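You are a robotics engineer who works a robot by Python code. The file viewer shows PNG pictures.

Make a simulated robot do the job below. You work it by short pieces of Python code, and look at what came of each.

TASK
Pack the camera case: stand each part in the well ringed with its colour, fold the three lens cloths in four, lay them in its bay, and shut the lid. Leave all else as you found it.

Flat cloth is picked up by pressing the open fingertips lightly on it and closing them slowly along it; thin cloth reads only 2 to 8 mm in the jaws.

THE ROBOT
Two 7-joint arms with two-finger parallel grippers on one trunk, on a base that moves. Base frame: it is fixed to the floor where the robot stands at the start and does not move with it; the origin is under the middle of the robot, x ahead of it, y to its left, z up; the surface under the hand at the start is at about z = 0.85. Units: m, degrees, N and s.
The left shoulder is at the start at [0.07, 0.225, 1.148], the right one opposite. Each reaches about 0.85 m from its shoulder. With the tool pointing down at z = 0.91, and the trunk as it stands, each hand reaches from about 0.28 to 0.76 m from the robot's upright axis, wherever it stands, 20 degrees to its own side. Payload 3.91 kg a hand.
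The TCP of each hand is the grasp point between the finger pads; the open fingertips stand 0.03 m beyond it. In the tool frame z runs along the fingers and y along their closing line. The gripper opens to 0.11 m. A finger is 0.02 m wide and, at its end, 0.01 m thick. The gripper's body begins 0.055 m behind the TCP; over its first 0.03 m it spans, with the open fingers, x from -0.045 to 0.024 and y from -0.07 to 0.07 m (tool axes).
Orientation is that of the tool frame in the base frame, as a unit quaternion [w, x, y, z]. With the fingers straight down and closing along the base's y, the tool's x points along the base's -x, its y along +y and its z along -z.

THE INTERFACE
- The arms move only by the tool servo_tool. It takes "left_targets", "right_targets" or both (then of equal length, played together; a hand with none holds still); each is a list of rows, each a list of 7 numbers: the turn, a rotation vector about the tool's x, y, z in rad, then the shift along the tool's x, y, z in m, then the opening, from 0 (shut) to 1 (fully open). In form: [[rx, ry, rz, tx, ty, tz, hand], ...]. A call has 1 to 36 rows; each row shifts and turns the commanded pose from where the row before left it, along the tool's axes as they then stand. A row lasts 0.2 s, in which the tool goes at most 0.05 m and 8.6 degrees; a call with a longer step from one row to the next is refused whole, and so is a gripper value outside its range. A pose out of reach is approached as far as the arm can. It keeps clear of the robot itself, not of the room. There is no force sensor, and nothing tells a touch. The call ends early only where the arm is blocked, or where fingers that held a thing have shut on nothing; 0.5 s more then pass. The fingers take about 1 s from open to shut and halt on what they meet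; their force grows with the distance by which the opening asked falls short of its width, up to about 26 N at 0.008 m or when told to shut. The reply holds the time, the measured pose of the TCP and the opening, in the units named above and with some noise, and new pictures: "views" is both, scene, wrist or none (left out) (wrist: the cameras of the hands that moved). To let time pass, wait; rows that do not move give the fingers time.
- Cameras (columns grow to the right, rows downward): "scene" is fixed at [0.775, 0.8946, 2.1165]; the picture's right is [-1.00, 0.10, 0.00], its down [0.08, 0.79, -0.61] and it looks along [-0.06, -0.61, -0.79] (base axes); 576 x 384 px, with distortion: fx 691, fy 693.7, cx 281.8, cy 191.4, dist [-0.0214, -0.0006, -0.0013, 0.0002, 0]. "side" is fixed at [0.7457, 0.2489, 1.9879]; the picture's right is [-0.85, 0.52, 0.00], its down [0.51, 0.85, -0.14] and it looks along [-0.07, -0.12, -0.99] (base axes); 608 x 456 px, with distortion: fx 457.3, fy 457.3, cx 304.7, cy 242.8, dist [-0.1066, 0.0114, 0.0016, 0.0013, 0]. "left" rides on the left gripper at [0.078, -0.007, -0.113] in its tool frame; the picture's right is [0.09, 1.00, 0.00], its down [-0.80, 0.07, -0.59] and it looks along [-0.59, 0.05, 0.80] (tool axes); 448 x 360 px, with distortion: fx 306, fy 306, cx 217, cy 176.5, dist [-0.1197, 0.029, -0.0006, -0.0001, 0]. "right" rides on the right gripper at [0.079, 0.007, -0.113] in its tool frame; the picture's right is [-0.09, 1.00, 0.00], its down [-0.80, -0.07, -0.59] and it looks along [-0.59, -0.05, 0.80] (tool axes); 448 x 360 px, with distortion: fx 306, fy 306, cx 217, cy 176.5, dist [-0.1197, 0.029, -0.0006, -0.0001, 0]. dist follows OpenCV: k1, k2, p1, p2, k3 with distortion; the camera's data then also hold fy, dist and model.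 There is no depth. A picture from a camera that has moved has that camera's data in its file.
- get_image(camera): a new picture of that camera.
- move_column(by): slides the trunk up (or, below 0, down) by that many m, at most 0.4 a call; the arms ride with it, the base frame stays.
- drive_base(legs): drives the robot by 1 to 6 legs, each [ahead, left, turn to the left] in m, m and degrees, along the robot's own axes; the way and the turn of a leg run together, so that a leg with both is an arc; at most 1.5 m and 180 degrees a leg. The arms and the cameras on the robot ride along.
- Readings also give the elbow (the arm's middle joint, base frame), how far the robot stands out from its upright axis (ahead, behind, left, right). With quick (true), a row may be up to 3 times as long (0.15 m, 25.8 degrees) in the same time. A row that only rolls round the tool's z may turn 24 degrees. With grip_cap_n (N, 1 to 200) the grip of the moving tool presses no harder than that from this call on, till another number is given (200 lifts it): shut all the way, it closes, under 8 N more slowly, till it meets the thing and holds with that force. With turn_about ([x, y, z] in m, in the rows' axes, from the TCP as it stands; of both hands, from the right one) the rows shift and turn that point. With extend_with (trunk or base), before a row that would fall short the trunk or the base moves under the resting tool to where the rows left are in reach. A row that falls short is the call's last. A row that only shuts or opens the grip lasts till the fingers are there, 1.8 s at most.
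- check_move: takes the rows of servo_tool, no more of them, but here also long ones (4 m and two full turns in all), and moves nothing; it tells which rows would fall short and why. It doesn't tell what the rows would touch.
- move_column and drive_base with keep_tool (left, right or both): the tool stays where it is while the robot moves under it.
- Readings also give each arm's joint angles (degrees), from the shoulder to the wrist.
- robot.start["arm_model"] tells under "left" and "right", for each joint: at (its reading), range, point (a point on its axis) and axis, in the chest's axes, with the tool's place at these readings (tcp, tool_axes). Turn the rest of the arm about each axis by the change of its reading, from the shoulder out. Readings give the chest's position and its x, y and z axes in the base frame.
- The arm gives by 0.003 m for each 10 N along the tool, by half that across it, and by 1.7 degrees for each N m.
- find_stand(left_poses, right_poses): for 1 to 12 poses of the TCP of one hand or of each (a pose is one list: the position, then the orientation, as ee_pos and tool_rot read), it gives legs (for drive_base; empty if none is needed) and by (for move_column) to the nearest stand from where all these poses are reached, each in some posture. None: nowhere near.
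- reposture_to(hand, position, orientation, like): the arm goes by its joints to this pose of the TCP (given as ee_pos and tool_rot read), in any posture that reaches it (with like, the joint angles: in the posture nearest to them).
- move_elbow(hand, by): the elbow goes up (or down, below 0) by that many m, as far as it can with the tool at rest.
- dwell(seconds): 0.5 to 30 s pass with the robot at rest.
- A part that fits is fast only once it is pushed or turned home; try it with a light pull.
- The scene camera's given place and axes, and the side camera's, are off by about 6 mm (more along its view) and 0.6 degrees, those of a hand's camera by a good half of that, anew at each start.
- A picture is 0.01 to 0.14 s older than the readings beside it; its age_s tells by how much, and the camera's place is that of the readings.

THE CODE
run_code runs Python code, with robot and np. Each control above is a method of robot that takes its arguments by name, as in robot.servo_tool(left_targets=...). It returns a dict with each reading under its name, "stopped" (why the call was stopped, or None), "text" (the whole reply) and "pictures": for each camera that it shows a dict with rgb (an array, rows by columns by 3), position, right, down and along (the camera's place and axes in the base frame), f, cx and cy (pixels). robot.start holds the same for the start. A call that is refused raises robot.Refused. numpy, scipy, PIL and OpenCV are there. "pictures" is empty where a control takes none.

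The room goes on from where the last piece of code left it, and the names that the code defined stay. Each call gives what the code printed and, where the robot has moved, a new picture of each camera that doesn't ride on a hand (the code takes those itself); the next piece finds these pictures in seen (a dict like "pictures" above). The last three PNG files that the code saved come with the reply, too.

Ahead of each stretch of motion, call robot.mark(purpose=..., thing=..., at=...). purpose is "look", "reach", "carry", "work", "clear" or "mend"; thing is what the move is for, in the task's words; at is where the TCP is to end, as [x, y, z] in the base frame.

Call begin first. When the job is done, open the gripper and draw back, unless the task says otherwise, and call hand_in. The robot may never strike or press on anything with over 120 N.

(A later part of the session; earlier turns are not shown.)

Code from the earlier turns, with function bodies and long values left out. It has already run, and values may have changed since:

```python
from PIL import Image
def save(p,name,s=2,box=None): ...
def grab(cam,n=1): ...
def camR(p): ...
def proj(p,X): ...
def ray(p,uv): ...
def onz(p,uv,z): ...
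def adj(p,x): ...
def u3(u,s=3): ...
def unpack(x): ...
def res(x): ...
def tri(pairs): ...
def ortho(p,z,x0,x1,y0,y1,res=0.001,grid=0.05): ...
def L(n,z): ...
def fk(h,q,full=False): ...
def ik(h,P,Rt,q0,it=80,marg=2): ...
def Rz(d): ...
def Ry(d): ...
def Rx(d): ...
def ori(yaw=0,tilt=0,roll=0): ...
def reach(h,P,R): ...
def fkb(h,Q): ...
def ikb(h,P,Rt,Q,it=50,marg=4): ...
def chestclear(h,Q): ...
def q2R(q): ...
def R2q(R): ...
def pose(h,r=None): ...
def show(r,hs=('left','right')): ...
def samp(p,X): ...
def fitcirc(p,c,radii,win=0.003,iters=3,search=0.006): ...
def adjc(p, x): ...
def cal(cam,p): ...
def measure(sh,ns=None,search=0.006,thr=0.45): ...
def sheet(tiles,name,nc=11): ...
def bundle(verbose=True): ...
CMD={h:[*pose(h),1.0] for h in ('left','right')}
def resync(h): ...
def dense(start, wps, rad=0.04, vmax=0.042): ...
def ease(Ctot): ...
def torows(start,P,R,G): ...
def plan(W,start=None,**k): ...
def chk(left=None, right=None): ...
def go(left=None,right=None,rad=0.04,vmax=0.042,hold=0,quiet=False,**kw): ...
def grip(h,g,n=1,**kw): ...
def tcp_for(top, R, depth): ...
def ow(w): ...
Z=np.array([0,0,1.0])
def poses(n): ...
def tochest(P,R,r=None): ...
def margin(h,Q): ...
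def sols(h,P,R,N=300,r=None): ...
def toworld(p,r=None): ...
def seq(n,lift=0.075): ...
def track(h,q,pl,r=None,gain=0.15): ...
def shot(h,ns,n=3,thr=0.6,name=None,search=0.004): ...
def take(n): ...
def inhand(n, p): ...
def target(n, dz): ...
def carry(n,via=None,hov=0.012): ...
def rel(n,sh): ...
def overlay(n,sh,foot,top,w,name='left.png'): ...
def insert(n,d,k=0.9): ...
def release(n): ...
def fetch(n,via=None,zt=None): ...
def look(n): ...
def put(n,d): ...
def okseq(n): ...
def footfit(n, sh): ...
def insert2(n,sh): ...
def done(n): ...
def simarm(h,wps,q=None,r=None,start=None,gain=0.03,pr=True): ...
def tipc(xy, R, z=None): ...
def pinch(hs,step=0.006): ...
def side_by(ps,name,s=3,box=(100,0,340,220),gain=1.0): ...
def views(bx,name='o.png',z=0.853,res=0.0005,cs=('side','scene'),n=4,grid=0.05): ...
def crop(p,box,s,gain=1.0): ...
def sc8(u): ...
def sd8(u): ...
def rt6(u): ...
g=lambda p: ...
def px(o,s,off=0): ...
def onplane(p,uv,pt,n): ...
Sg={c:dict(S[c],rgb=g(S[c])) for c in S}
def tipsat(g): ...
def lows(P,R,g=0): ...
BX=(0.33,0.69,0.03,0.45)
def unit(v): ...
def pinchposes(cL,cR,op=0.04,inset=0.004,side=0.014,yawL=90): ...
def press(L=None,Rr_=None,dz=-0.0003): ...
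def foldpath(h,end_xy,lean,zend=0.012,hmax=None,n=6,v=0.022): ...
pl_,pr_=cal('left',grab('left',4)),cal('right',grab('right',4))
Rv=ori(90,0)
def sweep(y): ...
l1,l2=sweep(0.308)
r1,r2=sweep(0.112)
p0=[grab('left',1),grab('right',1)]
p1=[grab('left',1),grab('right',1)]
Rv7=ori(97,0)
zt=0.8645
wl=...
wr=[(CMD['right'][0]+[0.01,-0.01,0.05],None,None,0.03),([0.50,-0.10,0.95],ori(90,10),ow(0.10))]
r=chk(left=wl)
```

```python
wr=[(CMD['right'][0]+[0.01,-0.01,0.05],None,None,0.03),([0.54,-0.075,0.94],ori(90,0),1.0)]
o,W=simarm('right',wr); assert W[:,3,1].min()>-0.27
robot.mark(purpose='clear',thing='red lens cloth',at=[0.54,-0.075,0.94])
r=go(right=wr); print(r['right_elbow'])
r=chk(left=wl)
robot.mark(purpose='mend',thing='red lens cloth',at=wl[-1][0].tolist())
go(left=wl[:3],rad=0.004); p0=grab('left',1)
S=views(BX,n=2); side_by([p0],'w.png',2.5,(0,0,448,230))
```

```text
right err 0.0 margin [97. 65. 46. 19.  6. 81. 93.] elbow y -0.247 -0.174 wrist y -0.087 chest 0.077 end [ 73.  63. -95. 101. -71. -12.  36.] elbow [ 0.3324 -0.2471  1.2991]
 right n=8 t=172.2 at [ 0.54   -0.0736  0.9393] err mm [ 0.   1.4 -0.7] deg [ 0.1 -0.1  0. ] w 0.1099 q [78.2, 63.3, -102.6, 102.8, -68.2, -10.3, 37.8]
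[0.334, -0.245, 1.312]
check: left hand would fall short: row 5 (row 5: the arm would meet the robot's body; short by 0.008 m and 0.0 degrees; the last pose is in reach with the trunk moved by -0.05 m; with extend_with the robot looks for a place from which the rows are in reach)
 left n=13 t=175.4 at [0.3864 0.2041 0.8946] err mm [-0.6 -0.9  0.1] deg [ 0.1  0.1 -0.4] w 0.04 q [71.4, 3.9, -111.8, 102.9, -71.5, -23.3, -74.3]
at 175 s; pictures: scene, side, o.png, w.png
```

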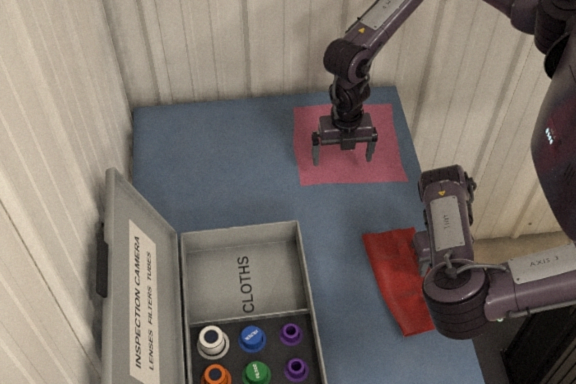

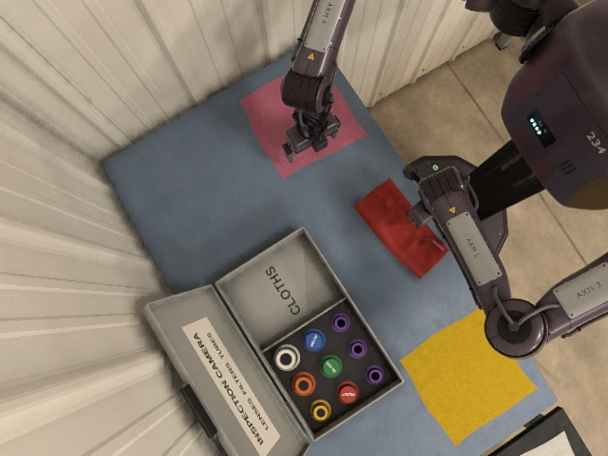

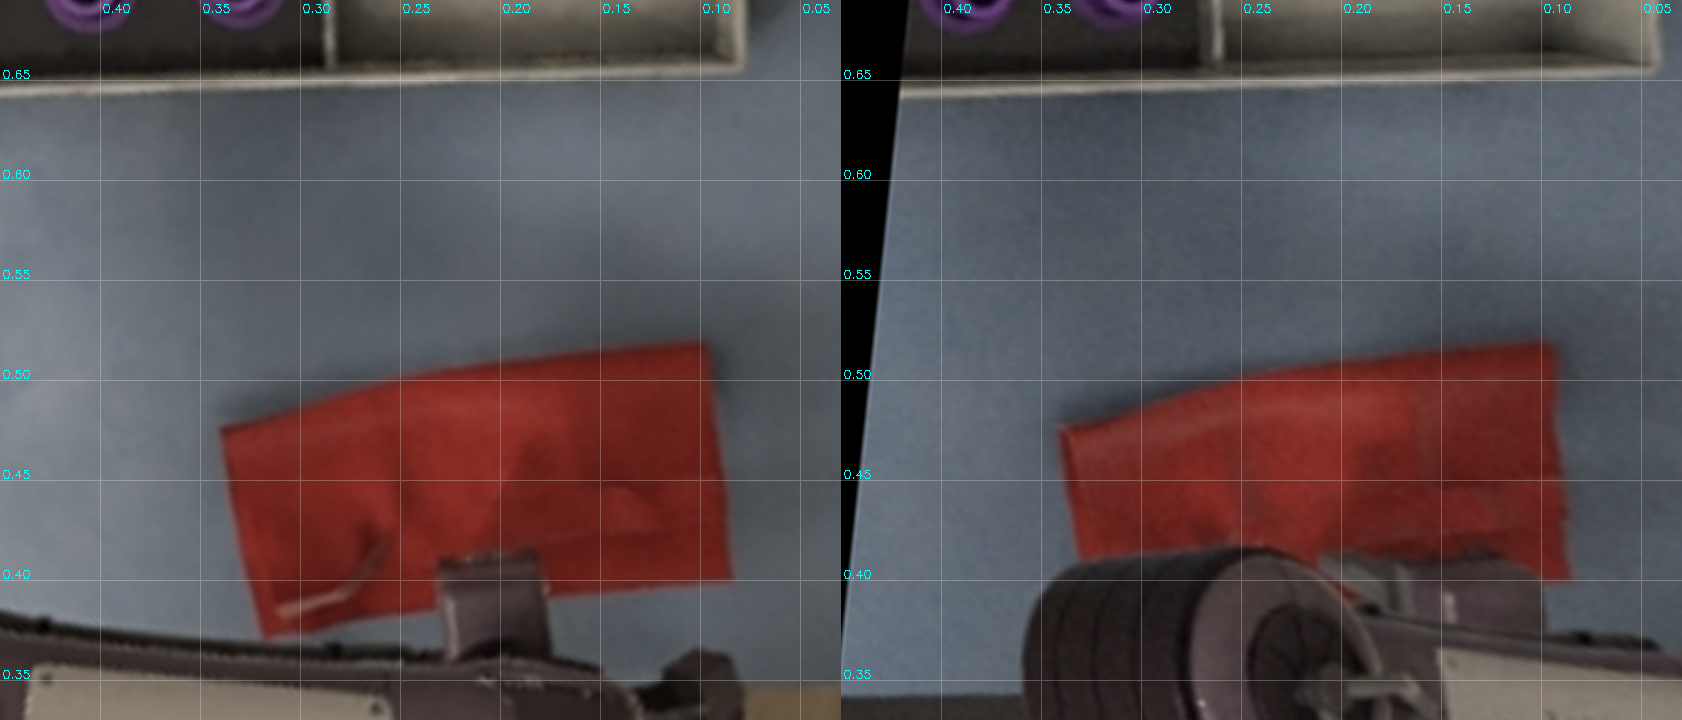

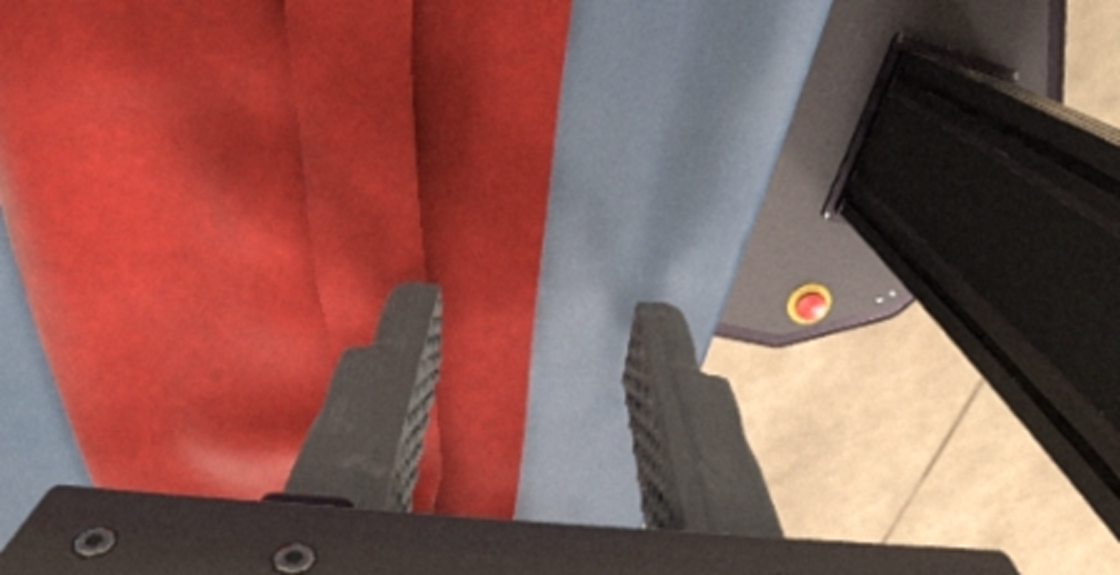

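```python
def stroke(h,xy,R,d,w0=0.008,w1=0.058,z=0.8516,via=True):
    # xy: centre of the nearly shut tips; the tip towards d travels, the other stays
    d=np.r_[unit(d),0]; a=tipc(xy,R,z); P=CMD[h][0]
    w=[(np.r_[P[:2],max(P[2],0.898)],None,None,0.012)] if via else []
    w+=[(np.r_[a[:2],0.9],R,ow(w0),0.025),(a+Z*0.006,R,None,0.008),(a,R,None,0.004)]
    r=chk(**{h:w+[(a+d*(w1-w0)/2,R,ow(w1))]}); assert 'every' in r['text']
    go(**{h:w},rad=0.01); p0=grab(h,1)
    go(**{h:[(a+d*(w1-w0)/2,R,ow(w1),0.003)]}); return p0,grab(h,1)
Rs=ori(95,0)
robot.mark(purpose='mend',thing='red lens cloth',at=[0.44,0.145,0.882])
p0,p1=stroke('left',[0.464,0.147],Rs,[-1,-0.09])
S=views(BX,n=2); side_by([p0,p1],'w.png',3,(80,0,380,200))
```

```text
check: every row is in reach
 left n=8 t=177.4 at [0.4634 0.146  0.8817] err mm [-0.6 -1.   0.1] deg [ 0.1  0.1 -0.1] w 0.0078 q [72.1, -5.7, -110.3, 80.0, -68.8, -14.5, -88.6]
 left n=10 t=179.6 at [0.4379 0.1443 0.8818] err mm [-1.2 -0.5  0.2] deg [ 0.3  0.  -0.1] w 0.058 q [71.2, -6.2, -110.6, 83.5, -69.8, -16.7, -84.6]
at 180 s; pictures: scene, side, o.png, w.png
```

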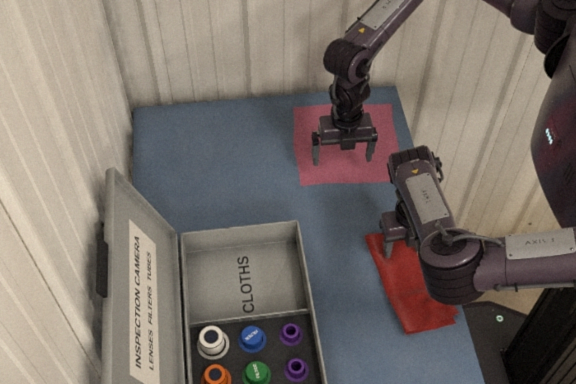

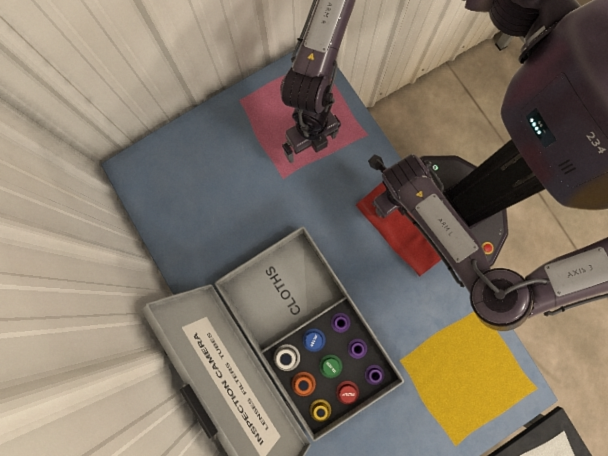

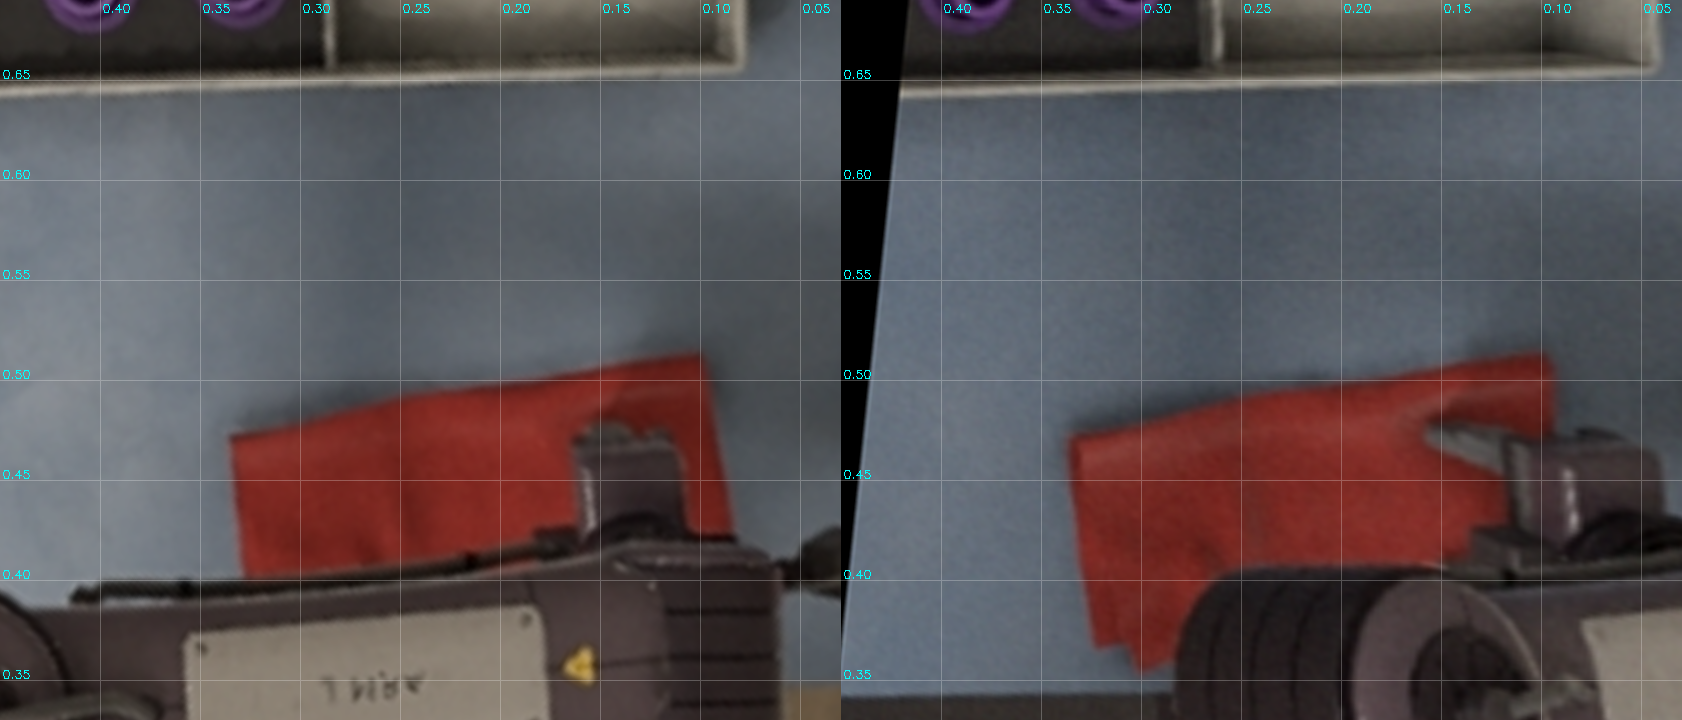

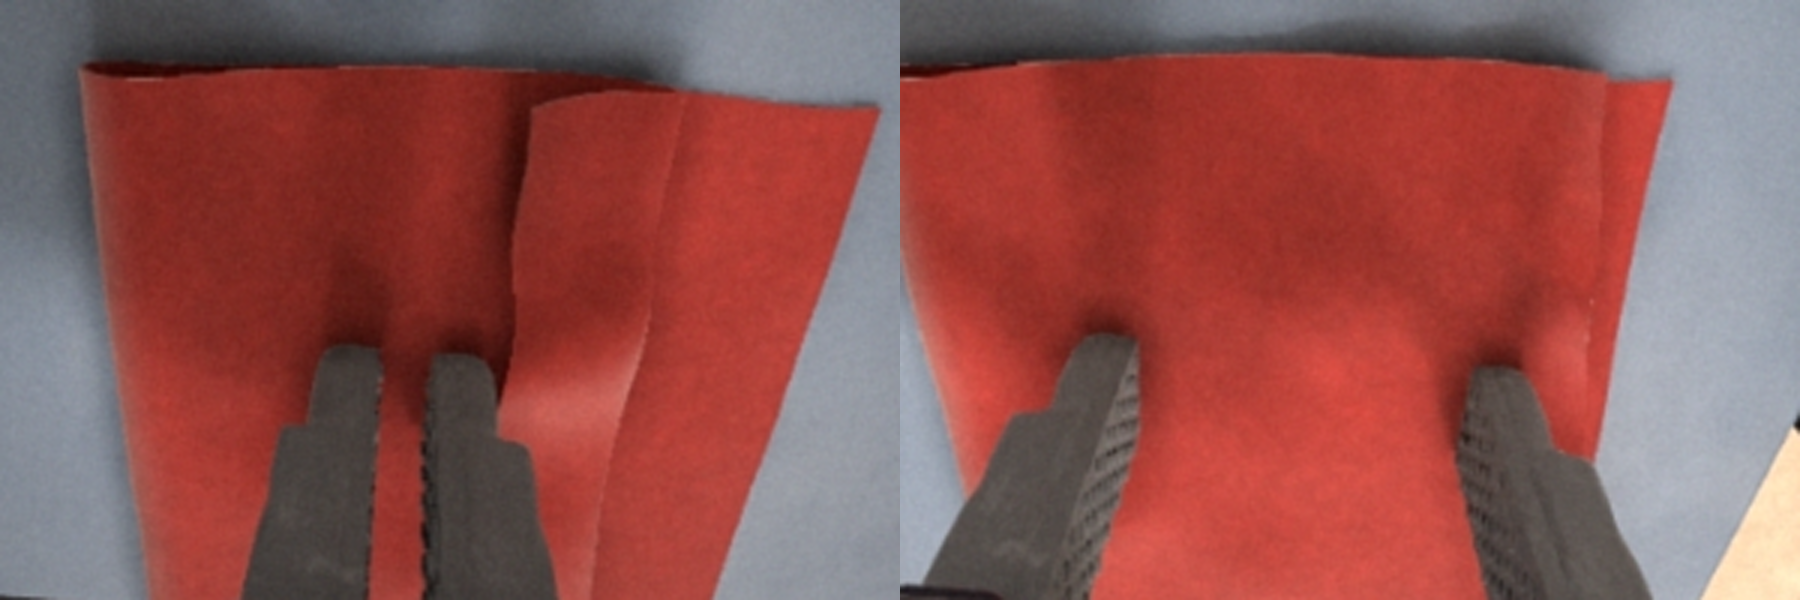

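```python
P=CMD['left'][0]; Rm=ori(188,0); cm=np.array([0.436,0.206]); a=tipc(cm,Rm)
wl=[(P+Z*0.025,None,None,0.012),(a+Z*0.035,ori(170,0),ow(0.05)),(a+Z*0.02,Rm,None,0.02)]
o,W=simarm('left',wl); r=chk(left=wl); assert 'every' in r['text']
robot.mark(purpose='reach',thing='red lens cloth',at=a.tolist())
go(left=wl,rad=0.015)
S=views(BX,n=2,cs=('side','scene','left'),res=0.0007,grid=0.02)
```

```text
left err 0.0 margin [97. 18. 37. 47.  5. 88. 87.] elbow y 0.412 0.488 wrist y 0.145 chest 0.121 end [ 64.   9. -99.  96. -79. -27.   4.] elbow [0.4576 0.4879 1.2149]
check: every row is in reach
 left n=16 t=183.2 at [0.4352 0.2058 0.8994] err mm [-0.8 -0.2 -0.8] deg [-0.   0.1  0.3] w 0.049 q [72.9, 6.3, -108.9, 97.6, -71.4, -19.7, 9.3]
at 183 s; pictures: scene, side, o.png
```

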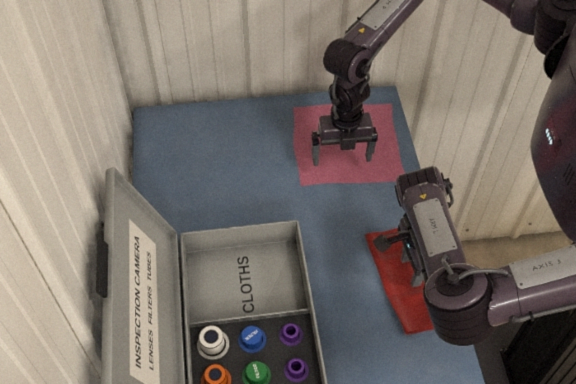

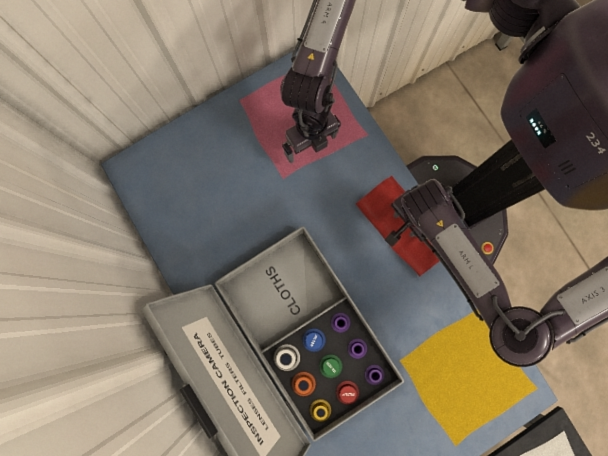

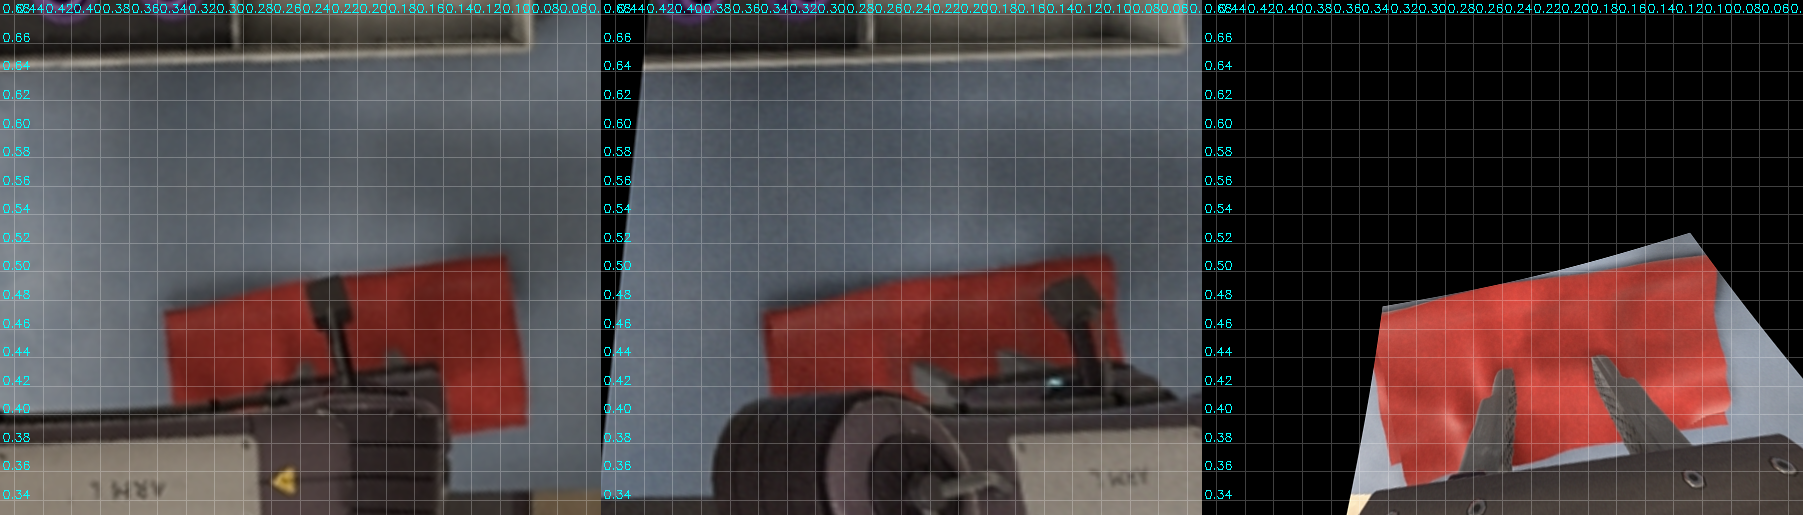

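```python
press(a,None,0.0002); r=pinch('left',0.007); p0=grab('left',1)
robot.mark(purpose='work',thing='red lens cloth',at=(a+[0.04,0,0.14]).tolist())
go(left=[(a+[0.005,0,0.07],None,None,0.018),(a+[0.04,0,0.14],ori(184,-6),None,0.022)])
S={c:cal(c,grab(c,2)) for c in ('side','scene','left','right')}
side_by([p0,S['left'],S['right']],'w.png',1.5,(0,0,448,230)); Image.fromarray(np.hstack([crop(S['scene'],(320,190,470,340),5,1.5),crop(S['side'],(330,160,480,310),5,1.5)])).save('a.png')
```

```text
left n=4 t=184.2 at [0.4354 0.2053 0.8816] err mm [-0.6 -0.7  1.2] deg [-0.   0.1  0. ] w 0.049 q [71.2, 5.7, -110.4, 95.0, -69.2, -20.6, 6.9]
 pinch left w 0.0087 err [-1.1 -1.8  1.6] t 187.8 None
 left n=9 t=190.7 at [0.4757 0.2058 1.019 ] err mm [-0.3 -0.2 -1.2] deg [ 0.   0.  -0.3] w 0.0085 q [99.3, 4.7, -110.1, 109.2, -70.5, -3.4, 17.3]
at 191 s; pictures: scene, side, a.png
```

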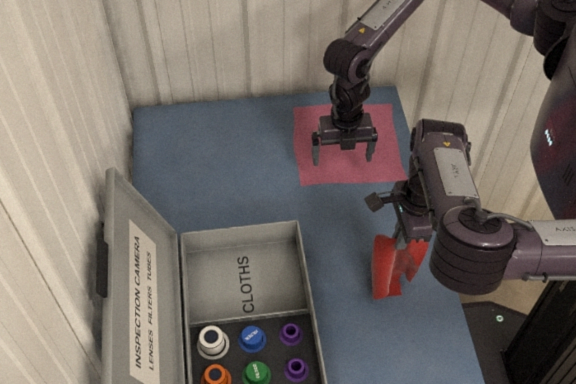

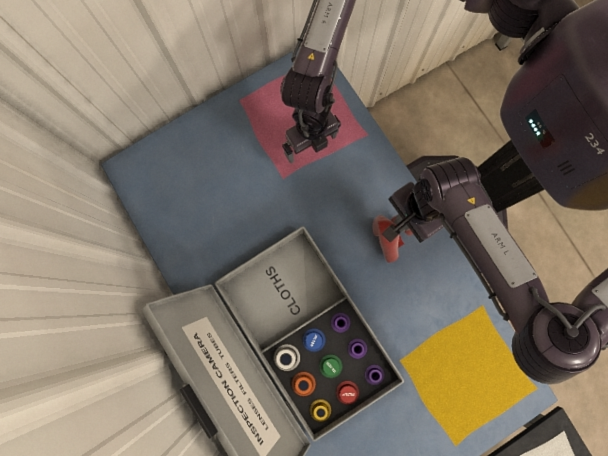

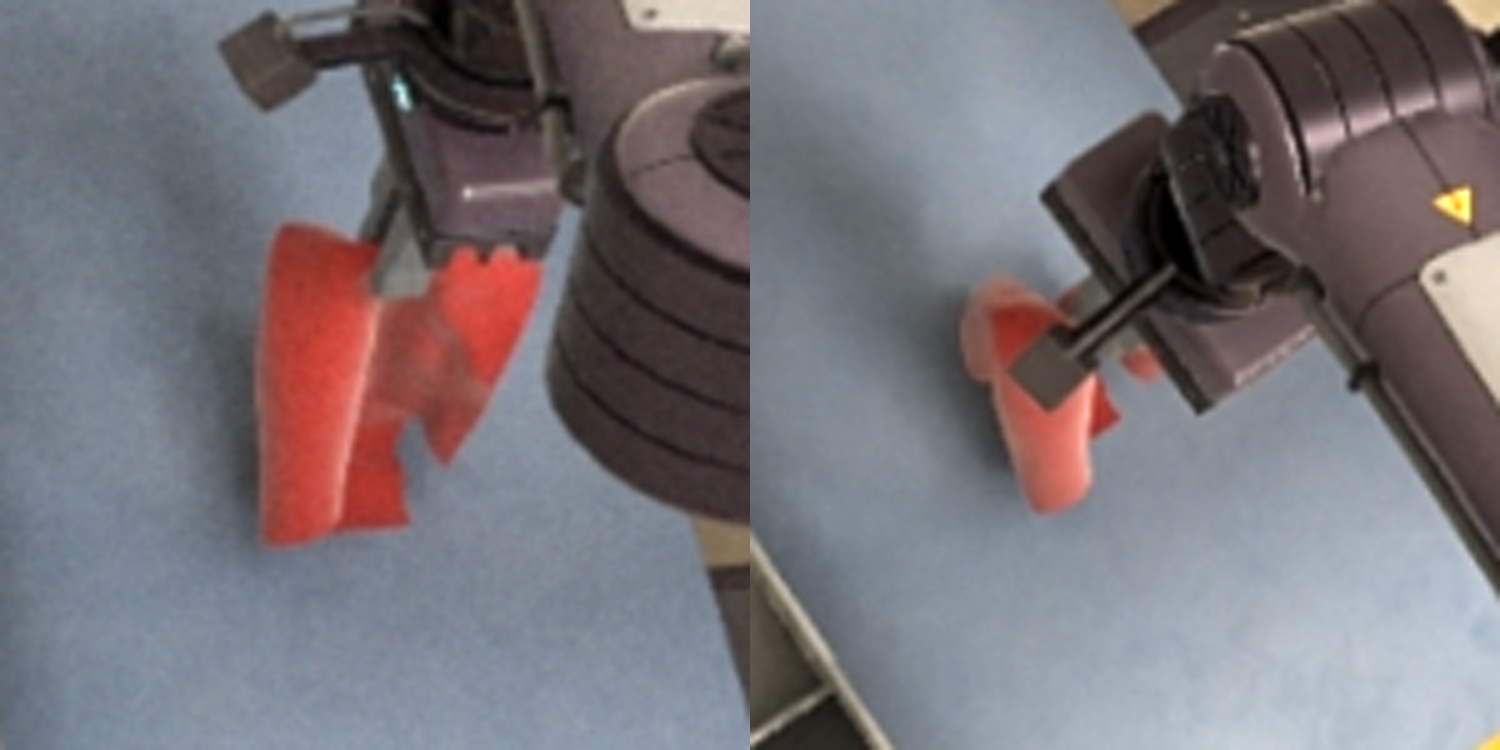

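View /workdir/runs/start0/w.png

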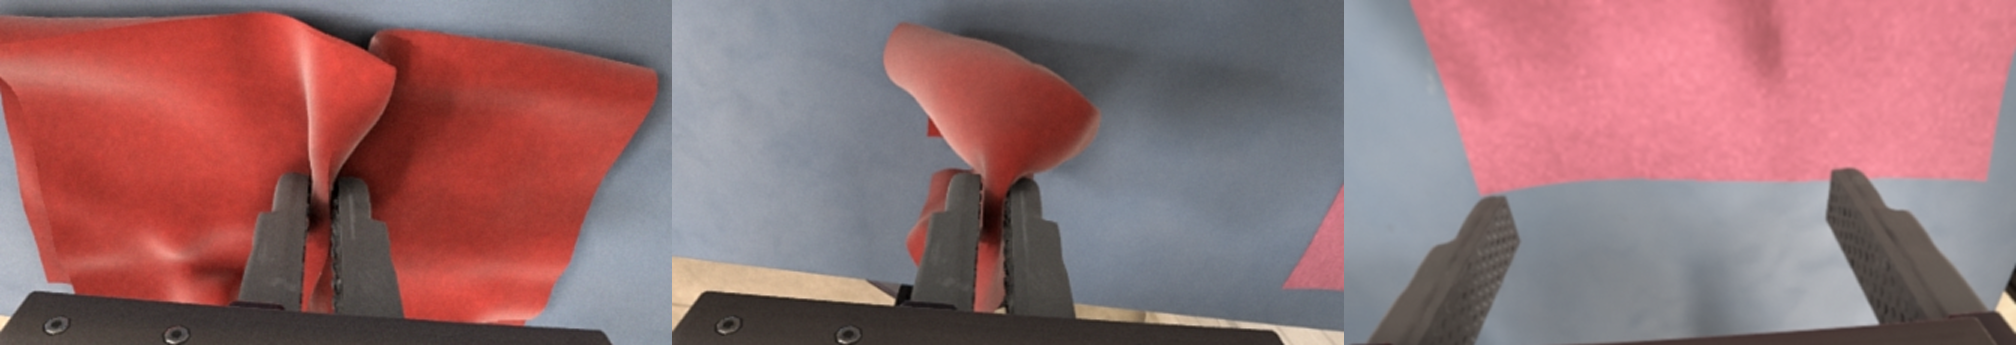

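```python
S={c:cal(c,grab(c,3)) for c in ('side','scene','left','right')}
side_by([p0,S['left']],'w2.png',2.2,(0,0,448,230),1.1); save(S['right'],'r.png',2)
```

```text
at 191 s; pictures: w2.png, r.png
```

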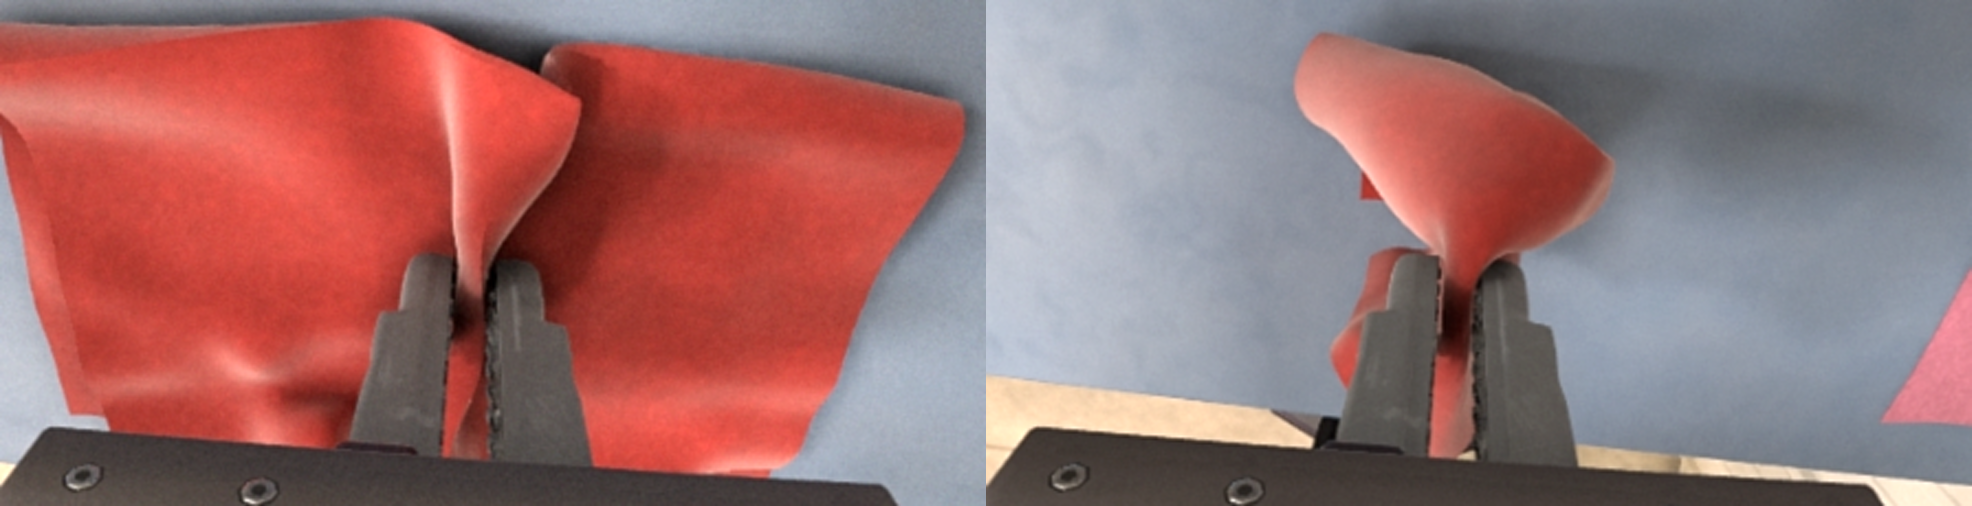

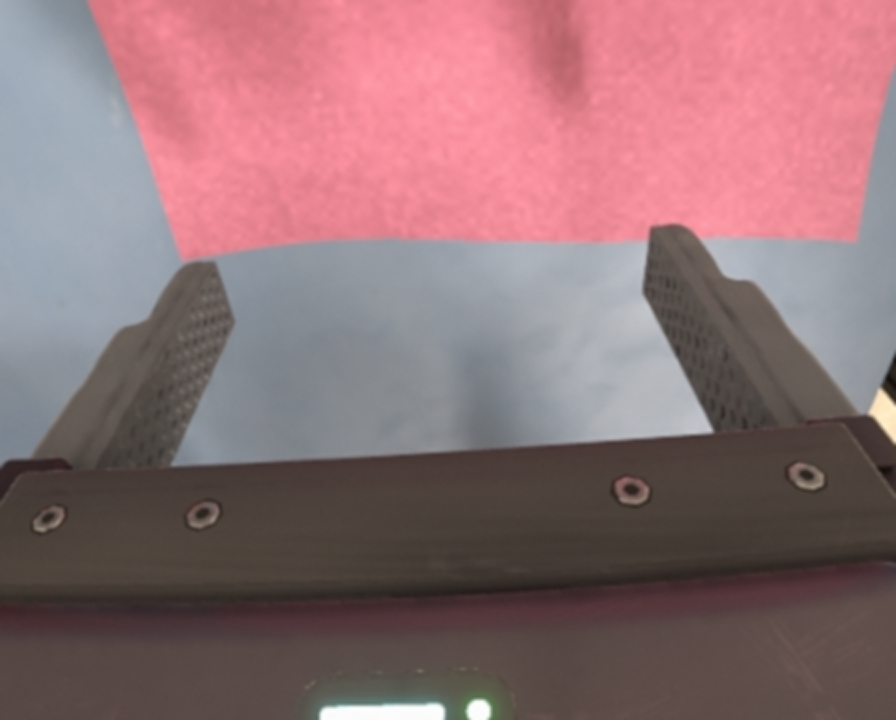

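```python
S={c:cal(c,grab(c,8)) for c in ('side','scene','left')}
Image.fromarray(np.hstack([crop(S['scene'],(355,220,445,310),10,1.7),crop(S['side'],(355,195,445,285),10,1.7)])).save('a.png')
fs,fd=px((320,190),5),px((330,160),5,750)
print('corner',tri([(S['scene'],fs((410,524))),(S['side'],fd((1120,420)))]))
print('spine L',tri([(S['scene'],fs((265,545))),(S['side'],fd((1040,513)))]))
print('spine top',tri([(S['scene'],fs((285,222))),(S['side'],fd((1000,278)))]))
print('corner2',tri([(S['scene'],fs((447,463))),(S['side'],fd((1150,380)))]))
print(pose('left')[0]+pose('left')[1][:,2]*0.03)
```

```text
corner (array([0.4603, 0.2466, 0.849 ]), [array([-0.2,  0. ]), array([ 0.1, -0.1])])
spine L (array([0.527 , 0.265 , 0.8786]), [array([ 0.2, -0. ]), array([-0.2,  0.1])])
spine top (array([0.5051, 0.1635, 0.9596]), [array([ 2.2, -0.5]), array([-1.6,  1.1])])
corner2 (array([0.4466, 0.2377, 0.8825]), [array([ 0.4, -0.1]), array([-0.3,  0.2])])
[0.4788 0.206  0.9892]
at 191 s; pictures: a.png
```

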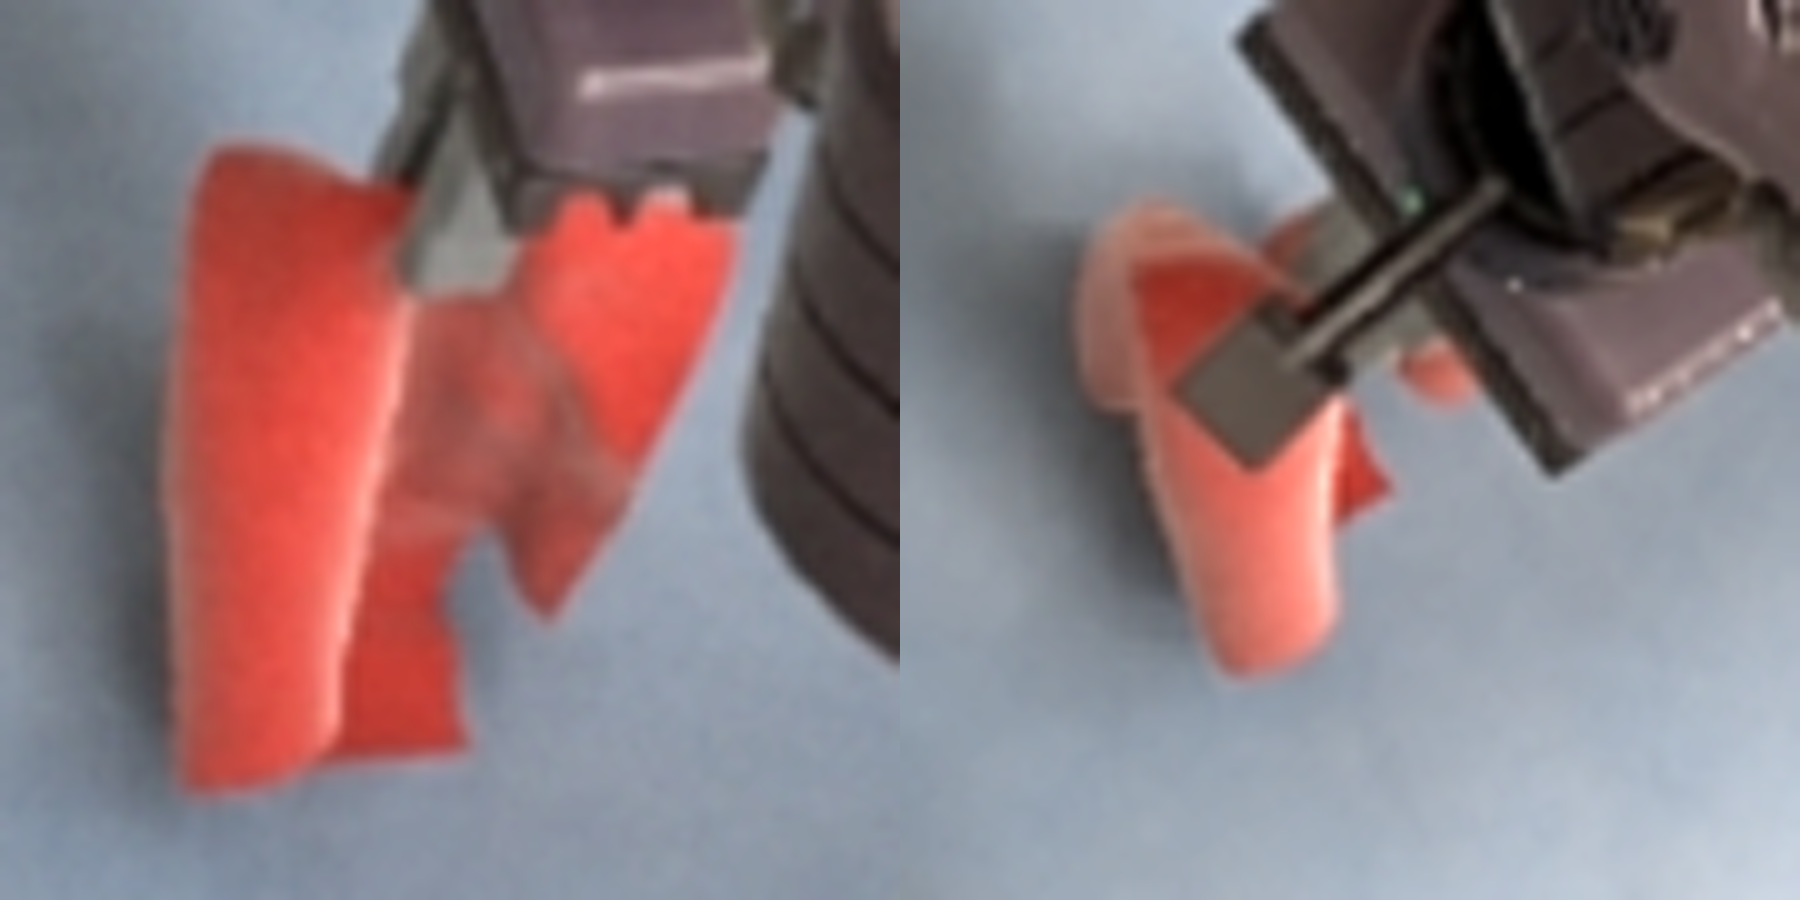

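```python
pp=cal('left',p0)
Image.fromarray(ortho(pp,0.854,0.34,0.54,0.06,0.36,0.0002,0.02)).save('o.png')
Image.fromarray(crop(S['left'],(120,0,320,220),5,1.2)).save('w.png')
```

```text
at 191 s; pictures: o.png, w.png
```

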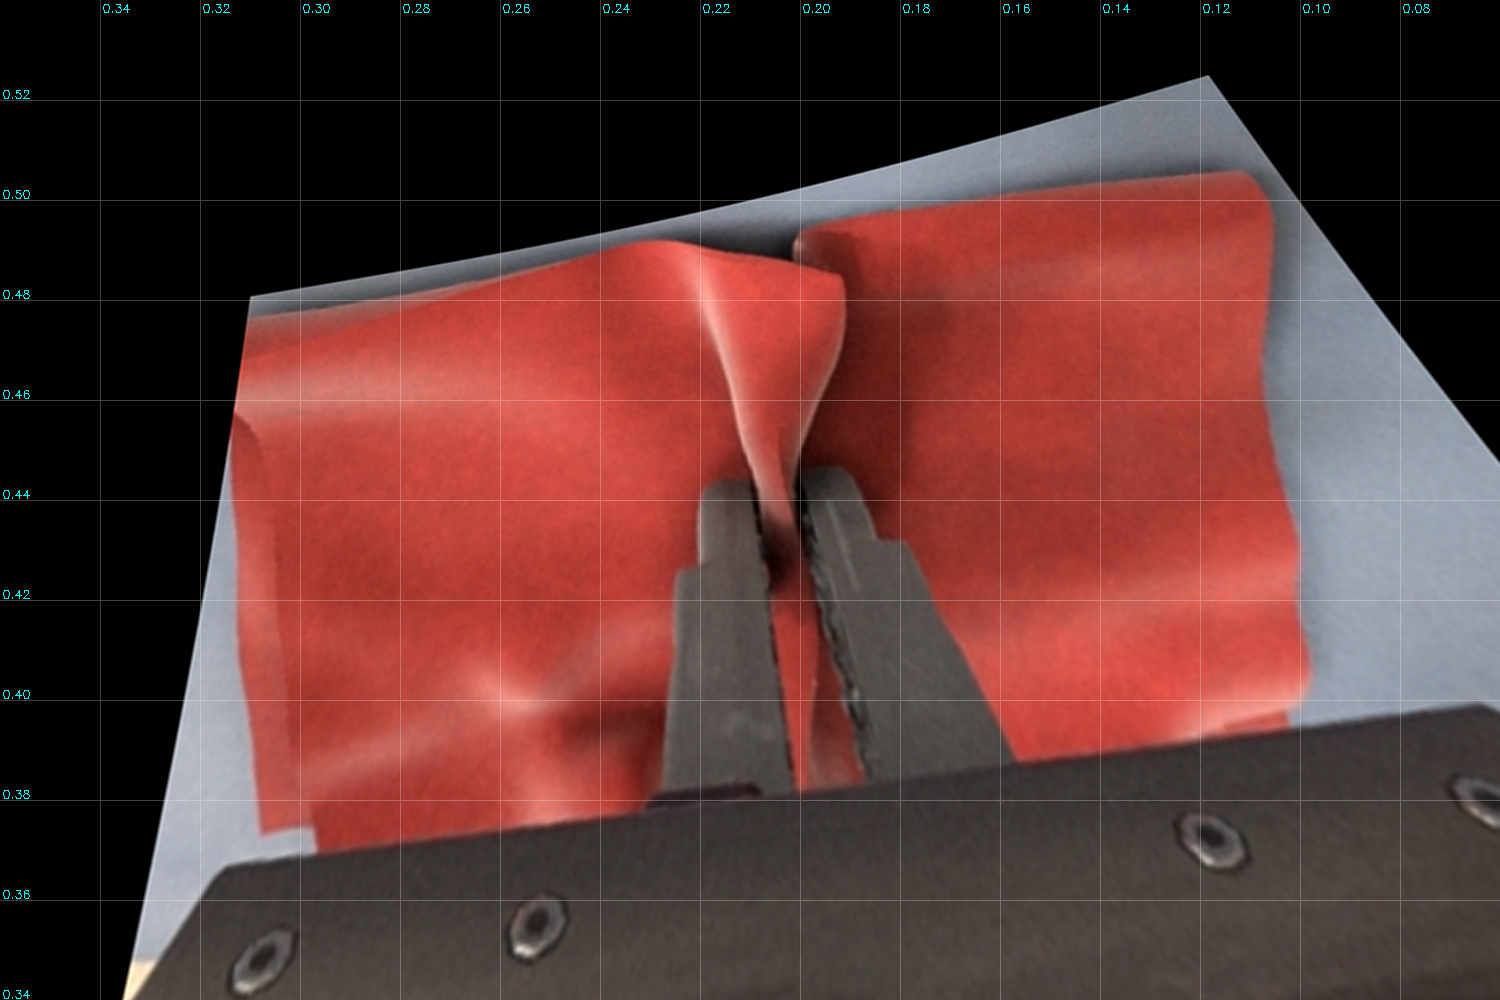

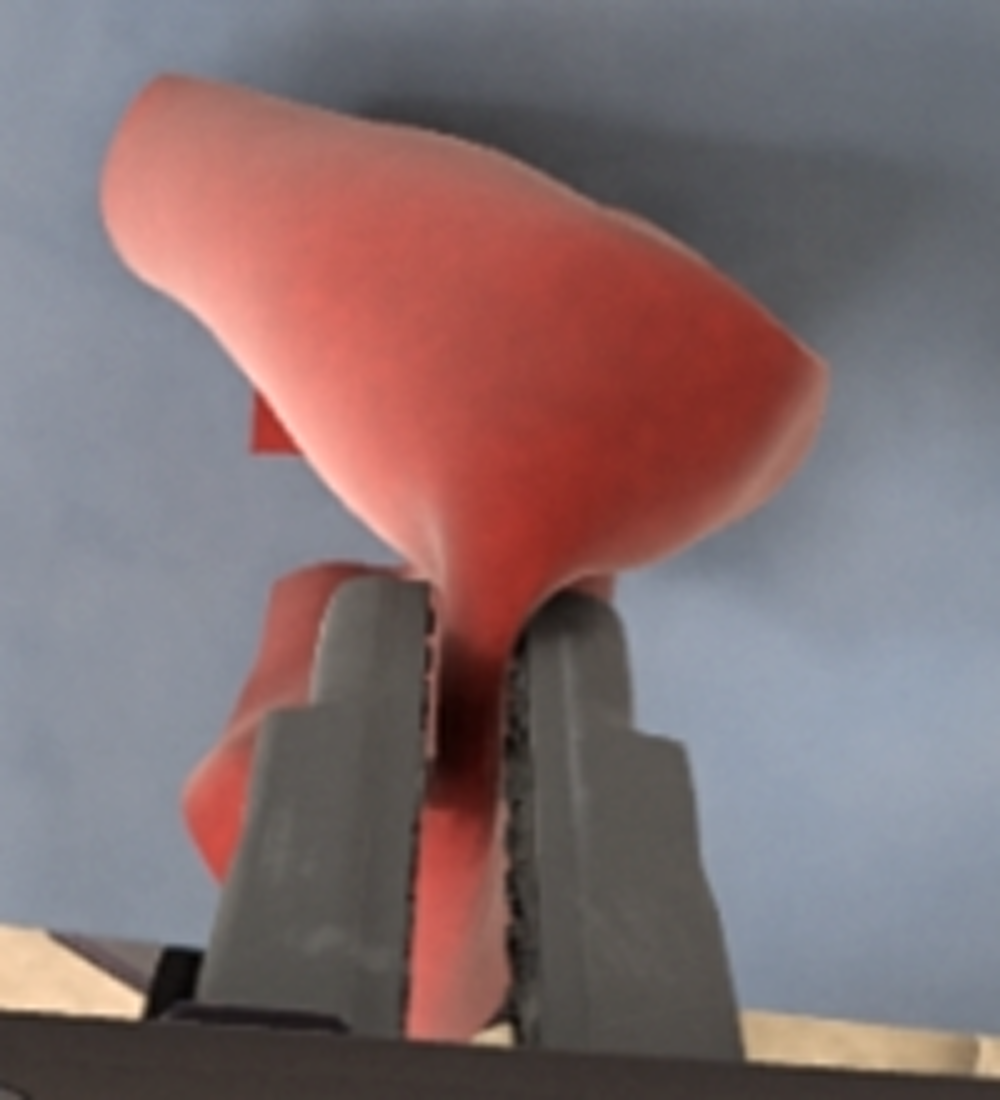

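```python
wl=[([0.52,0.24,1.12],ori(180,0),None,0.03),([0.56,0.30,1.20],ori(180,0),None,0.03)]
wr=[([0.54,-0.02,1.01],ori(90,35),ow(0.08)),([0.53,0.12,1.07],ori(90,75),ow(0.05))]
o,W=simarm('right',wr); assert W[:,3,1].min()>-0.275
r=chk(left=wl,right=wr); assert 'every' in r['text']
robot.mark(purpose='mend',thing='red lens cloth',at=[0.53,0.25,1.06])
r=go(left=wl,right=wr); print(r['right_elbow'])
S={c:cal(c,grab(c,2)) for c in ('side','scene','left','right')}; Sg={c:dict(S[c],rgb=g(S[c])) for c in S}
side_by([Sg['left'],Sg['right']],'w.png',3,(80,0,380,240)); Image.fromarray(np.hstack([crop(S['scene'],(320,210,470,360),5,1.5),crop(S['side'],(330,200,480,350),5,1.5)])).save('a.png')
```

```text
right err 0.0 margin [ 91.  72.  46.  35.  16.  72. 125.] elbow y -0.275 -0.253 wrist y -0.147 chest 0.195 end [ 60.  71. -90. 109. -18.  43.  47.] elbow [ 0.2878 -0.2675  1.2856]
Traceback (most recent call last):
  File "code69", line 4, in <module>
    o,W=simarm('right',wr); assert W[:,3,1].min()>-0.275
                                   ^^^^^^^^^^^^^^^^^^^^^
AssertionError
at 191 s; pictures: none, as the robot has not moved
```

```python
wl=[([0.52,0.26,1.12],ori(180,0),None,0.03),([0.58,0.34,1.20],ori(180,0),None,0.03)]
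wr=[([0.555,0.04,1.0],ori(90,30),ow(0.08)),([0.55,0.165,1.07],ori(90,75),ow(0.05))]
o,W=simarm('right',wr); assert W[:,3,1].min()>-0.27
r=chk(left=wl,right=wr); assert 'every' in r['text']
robot.mark(purpose='mend',thing='red lens cloth',at=[0.55,0.29,1.06])
r=go(left=wl,right=wr); print(r['right_elbow'])
S={c:cal(c,grab(c,2)) for c in ('side','scene','left','right')}; Sg={c:dict(S[c],rgb=g(S[c])) for c in S}
side_by([Sg['left'],Sg['right']],'w.png',3,(80,0,380,240)); Image.fromarray(np.hstack([crop(S['scene'],(300,220,450,370),5,1.5),crop(S['side'],(330,220,480,370),5,1.5)])).save('a.png')
```

```text
right err 0.0 margin [ 91.  80.  45.  36.  16.  77. 124.] elbow y -0.257 -0.249 wrist y -0.087 chest 0.207 end [ 58.  63. -86. 107. -20.  38.  48.] elbow [ 0.3179 -0.2488  1.2631]
check: every row is in reach
 left n=12 t=194.3 at [0.5799 0.3395 1.1997] err mm [-0.1 -0.5 -0.3] deg [ 0.2 -0.   0. ] w 0.0085 q [130.2, 25.5, -118.4, 105.1, -71.8, 31.9, -14.2]
 right n=12 t=194.3 at [0.5499 0.1656 1.0707] err mm [-0.1  0.6  0.7] deg [ 0.5 -0.   0.2] w 0.049 q [56.6, 63.5, -84.7, 106.7, -19.7, 38.3, 47.5]
[0.313, -0.246, 1.266]
at 195 s; pictures: scene, side, w.png, a.png
```

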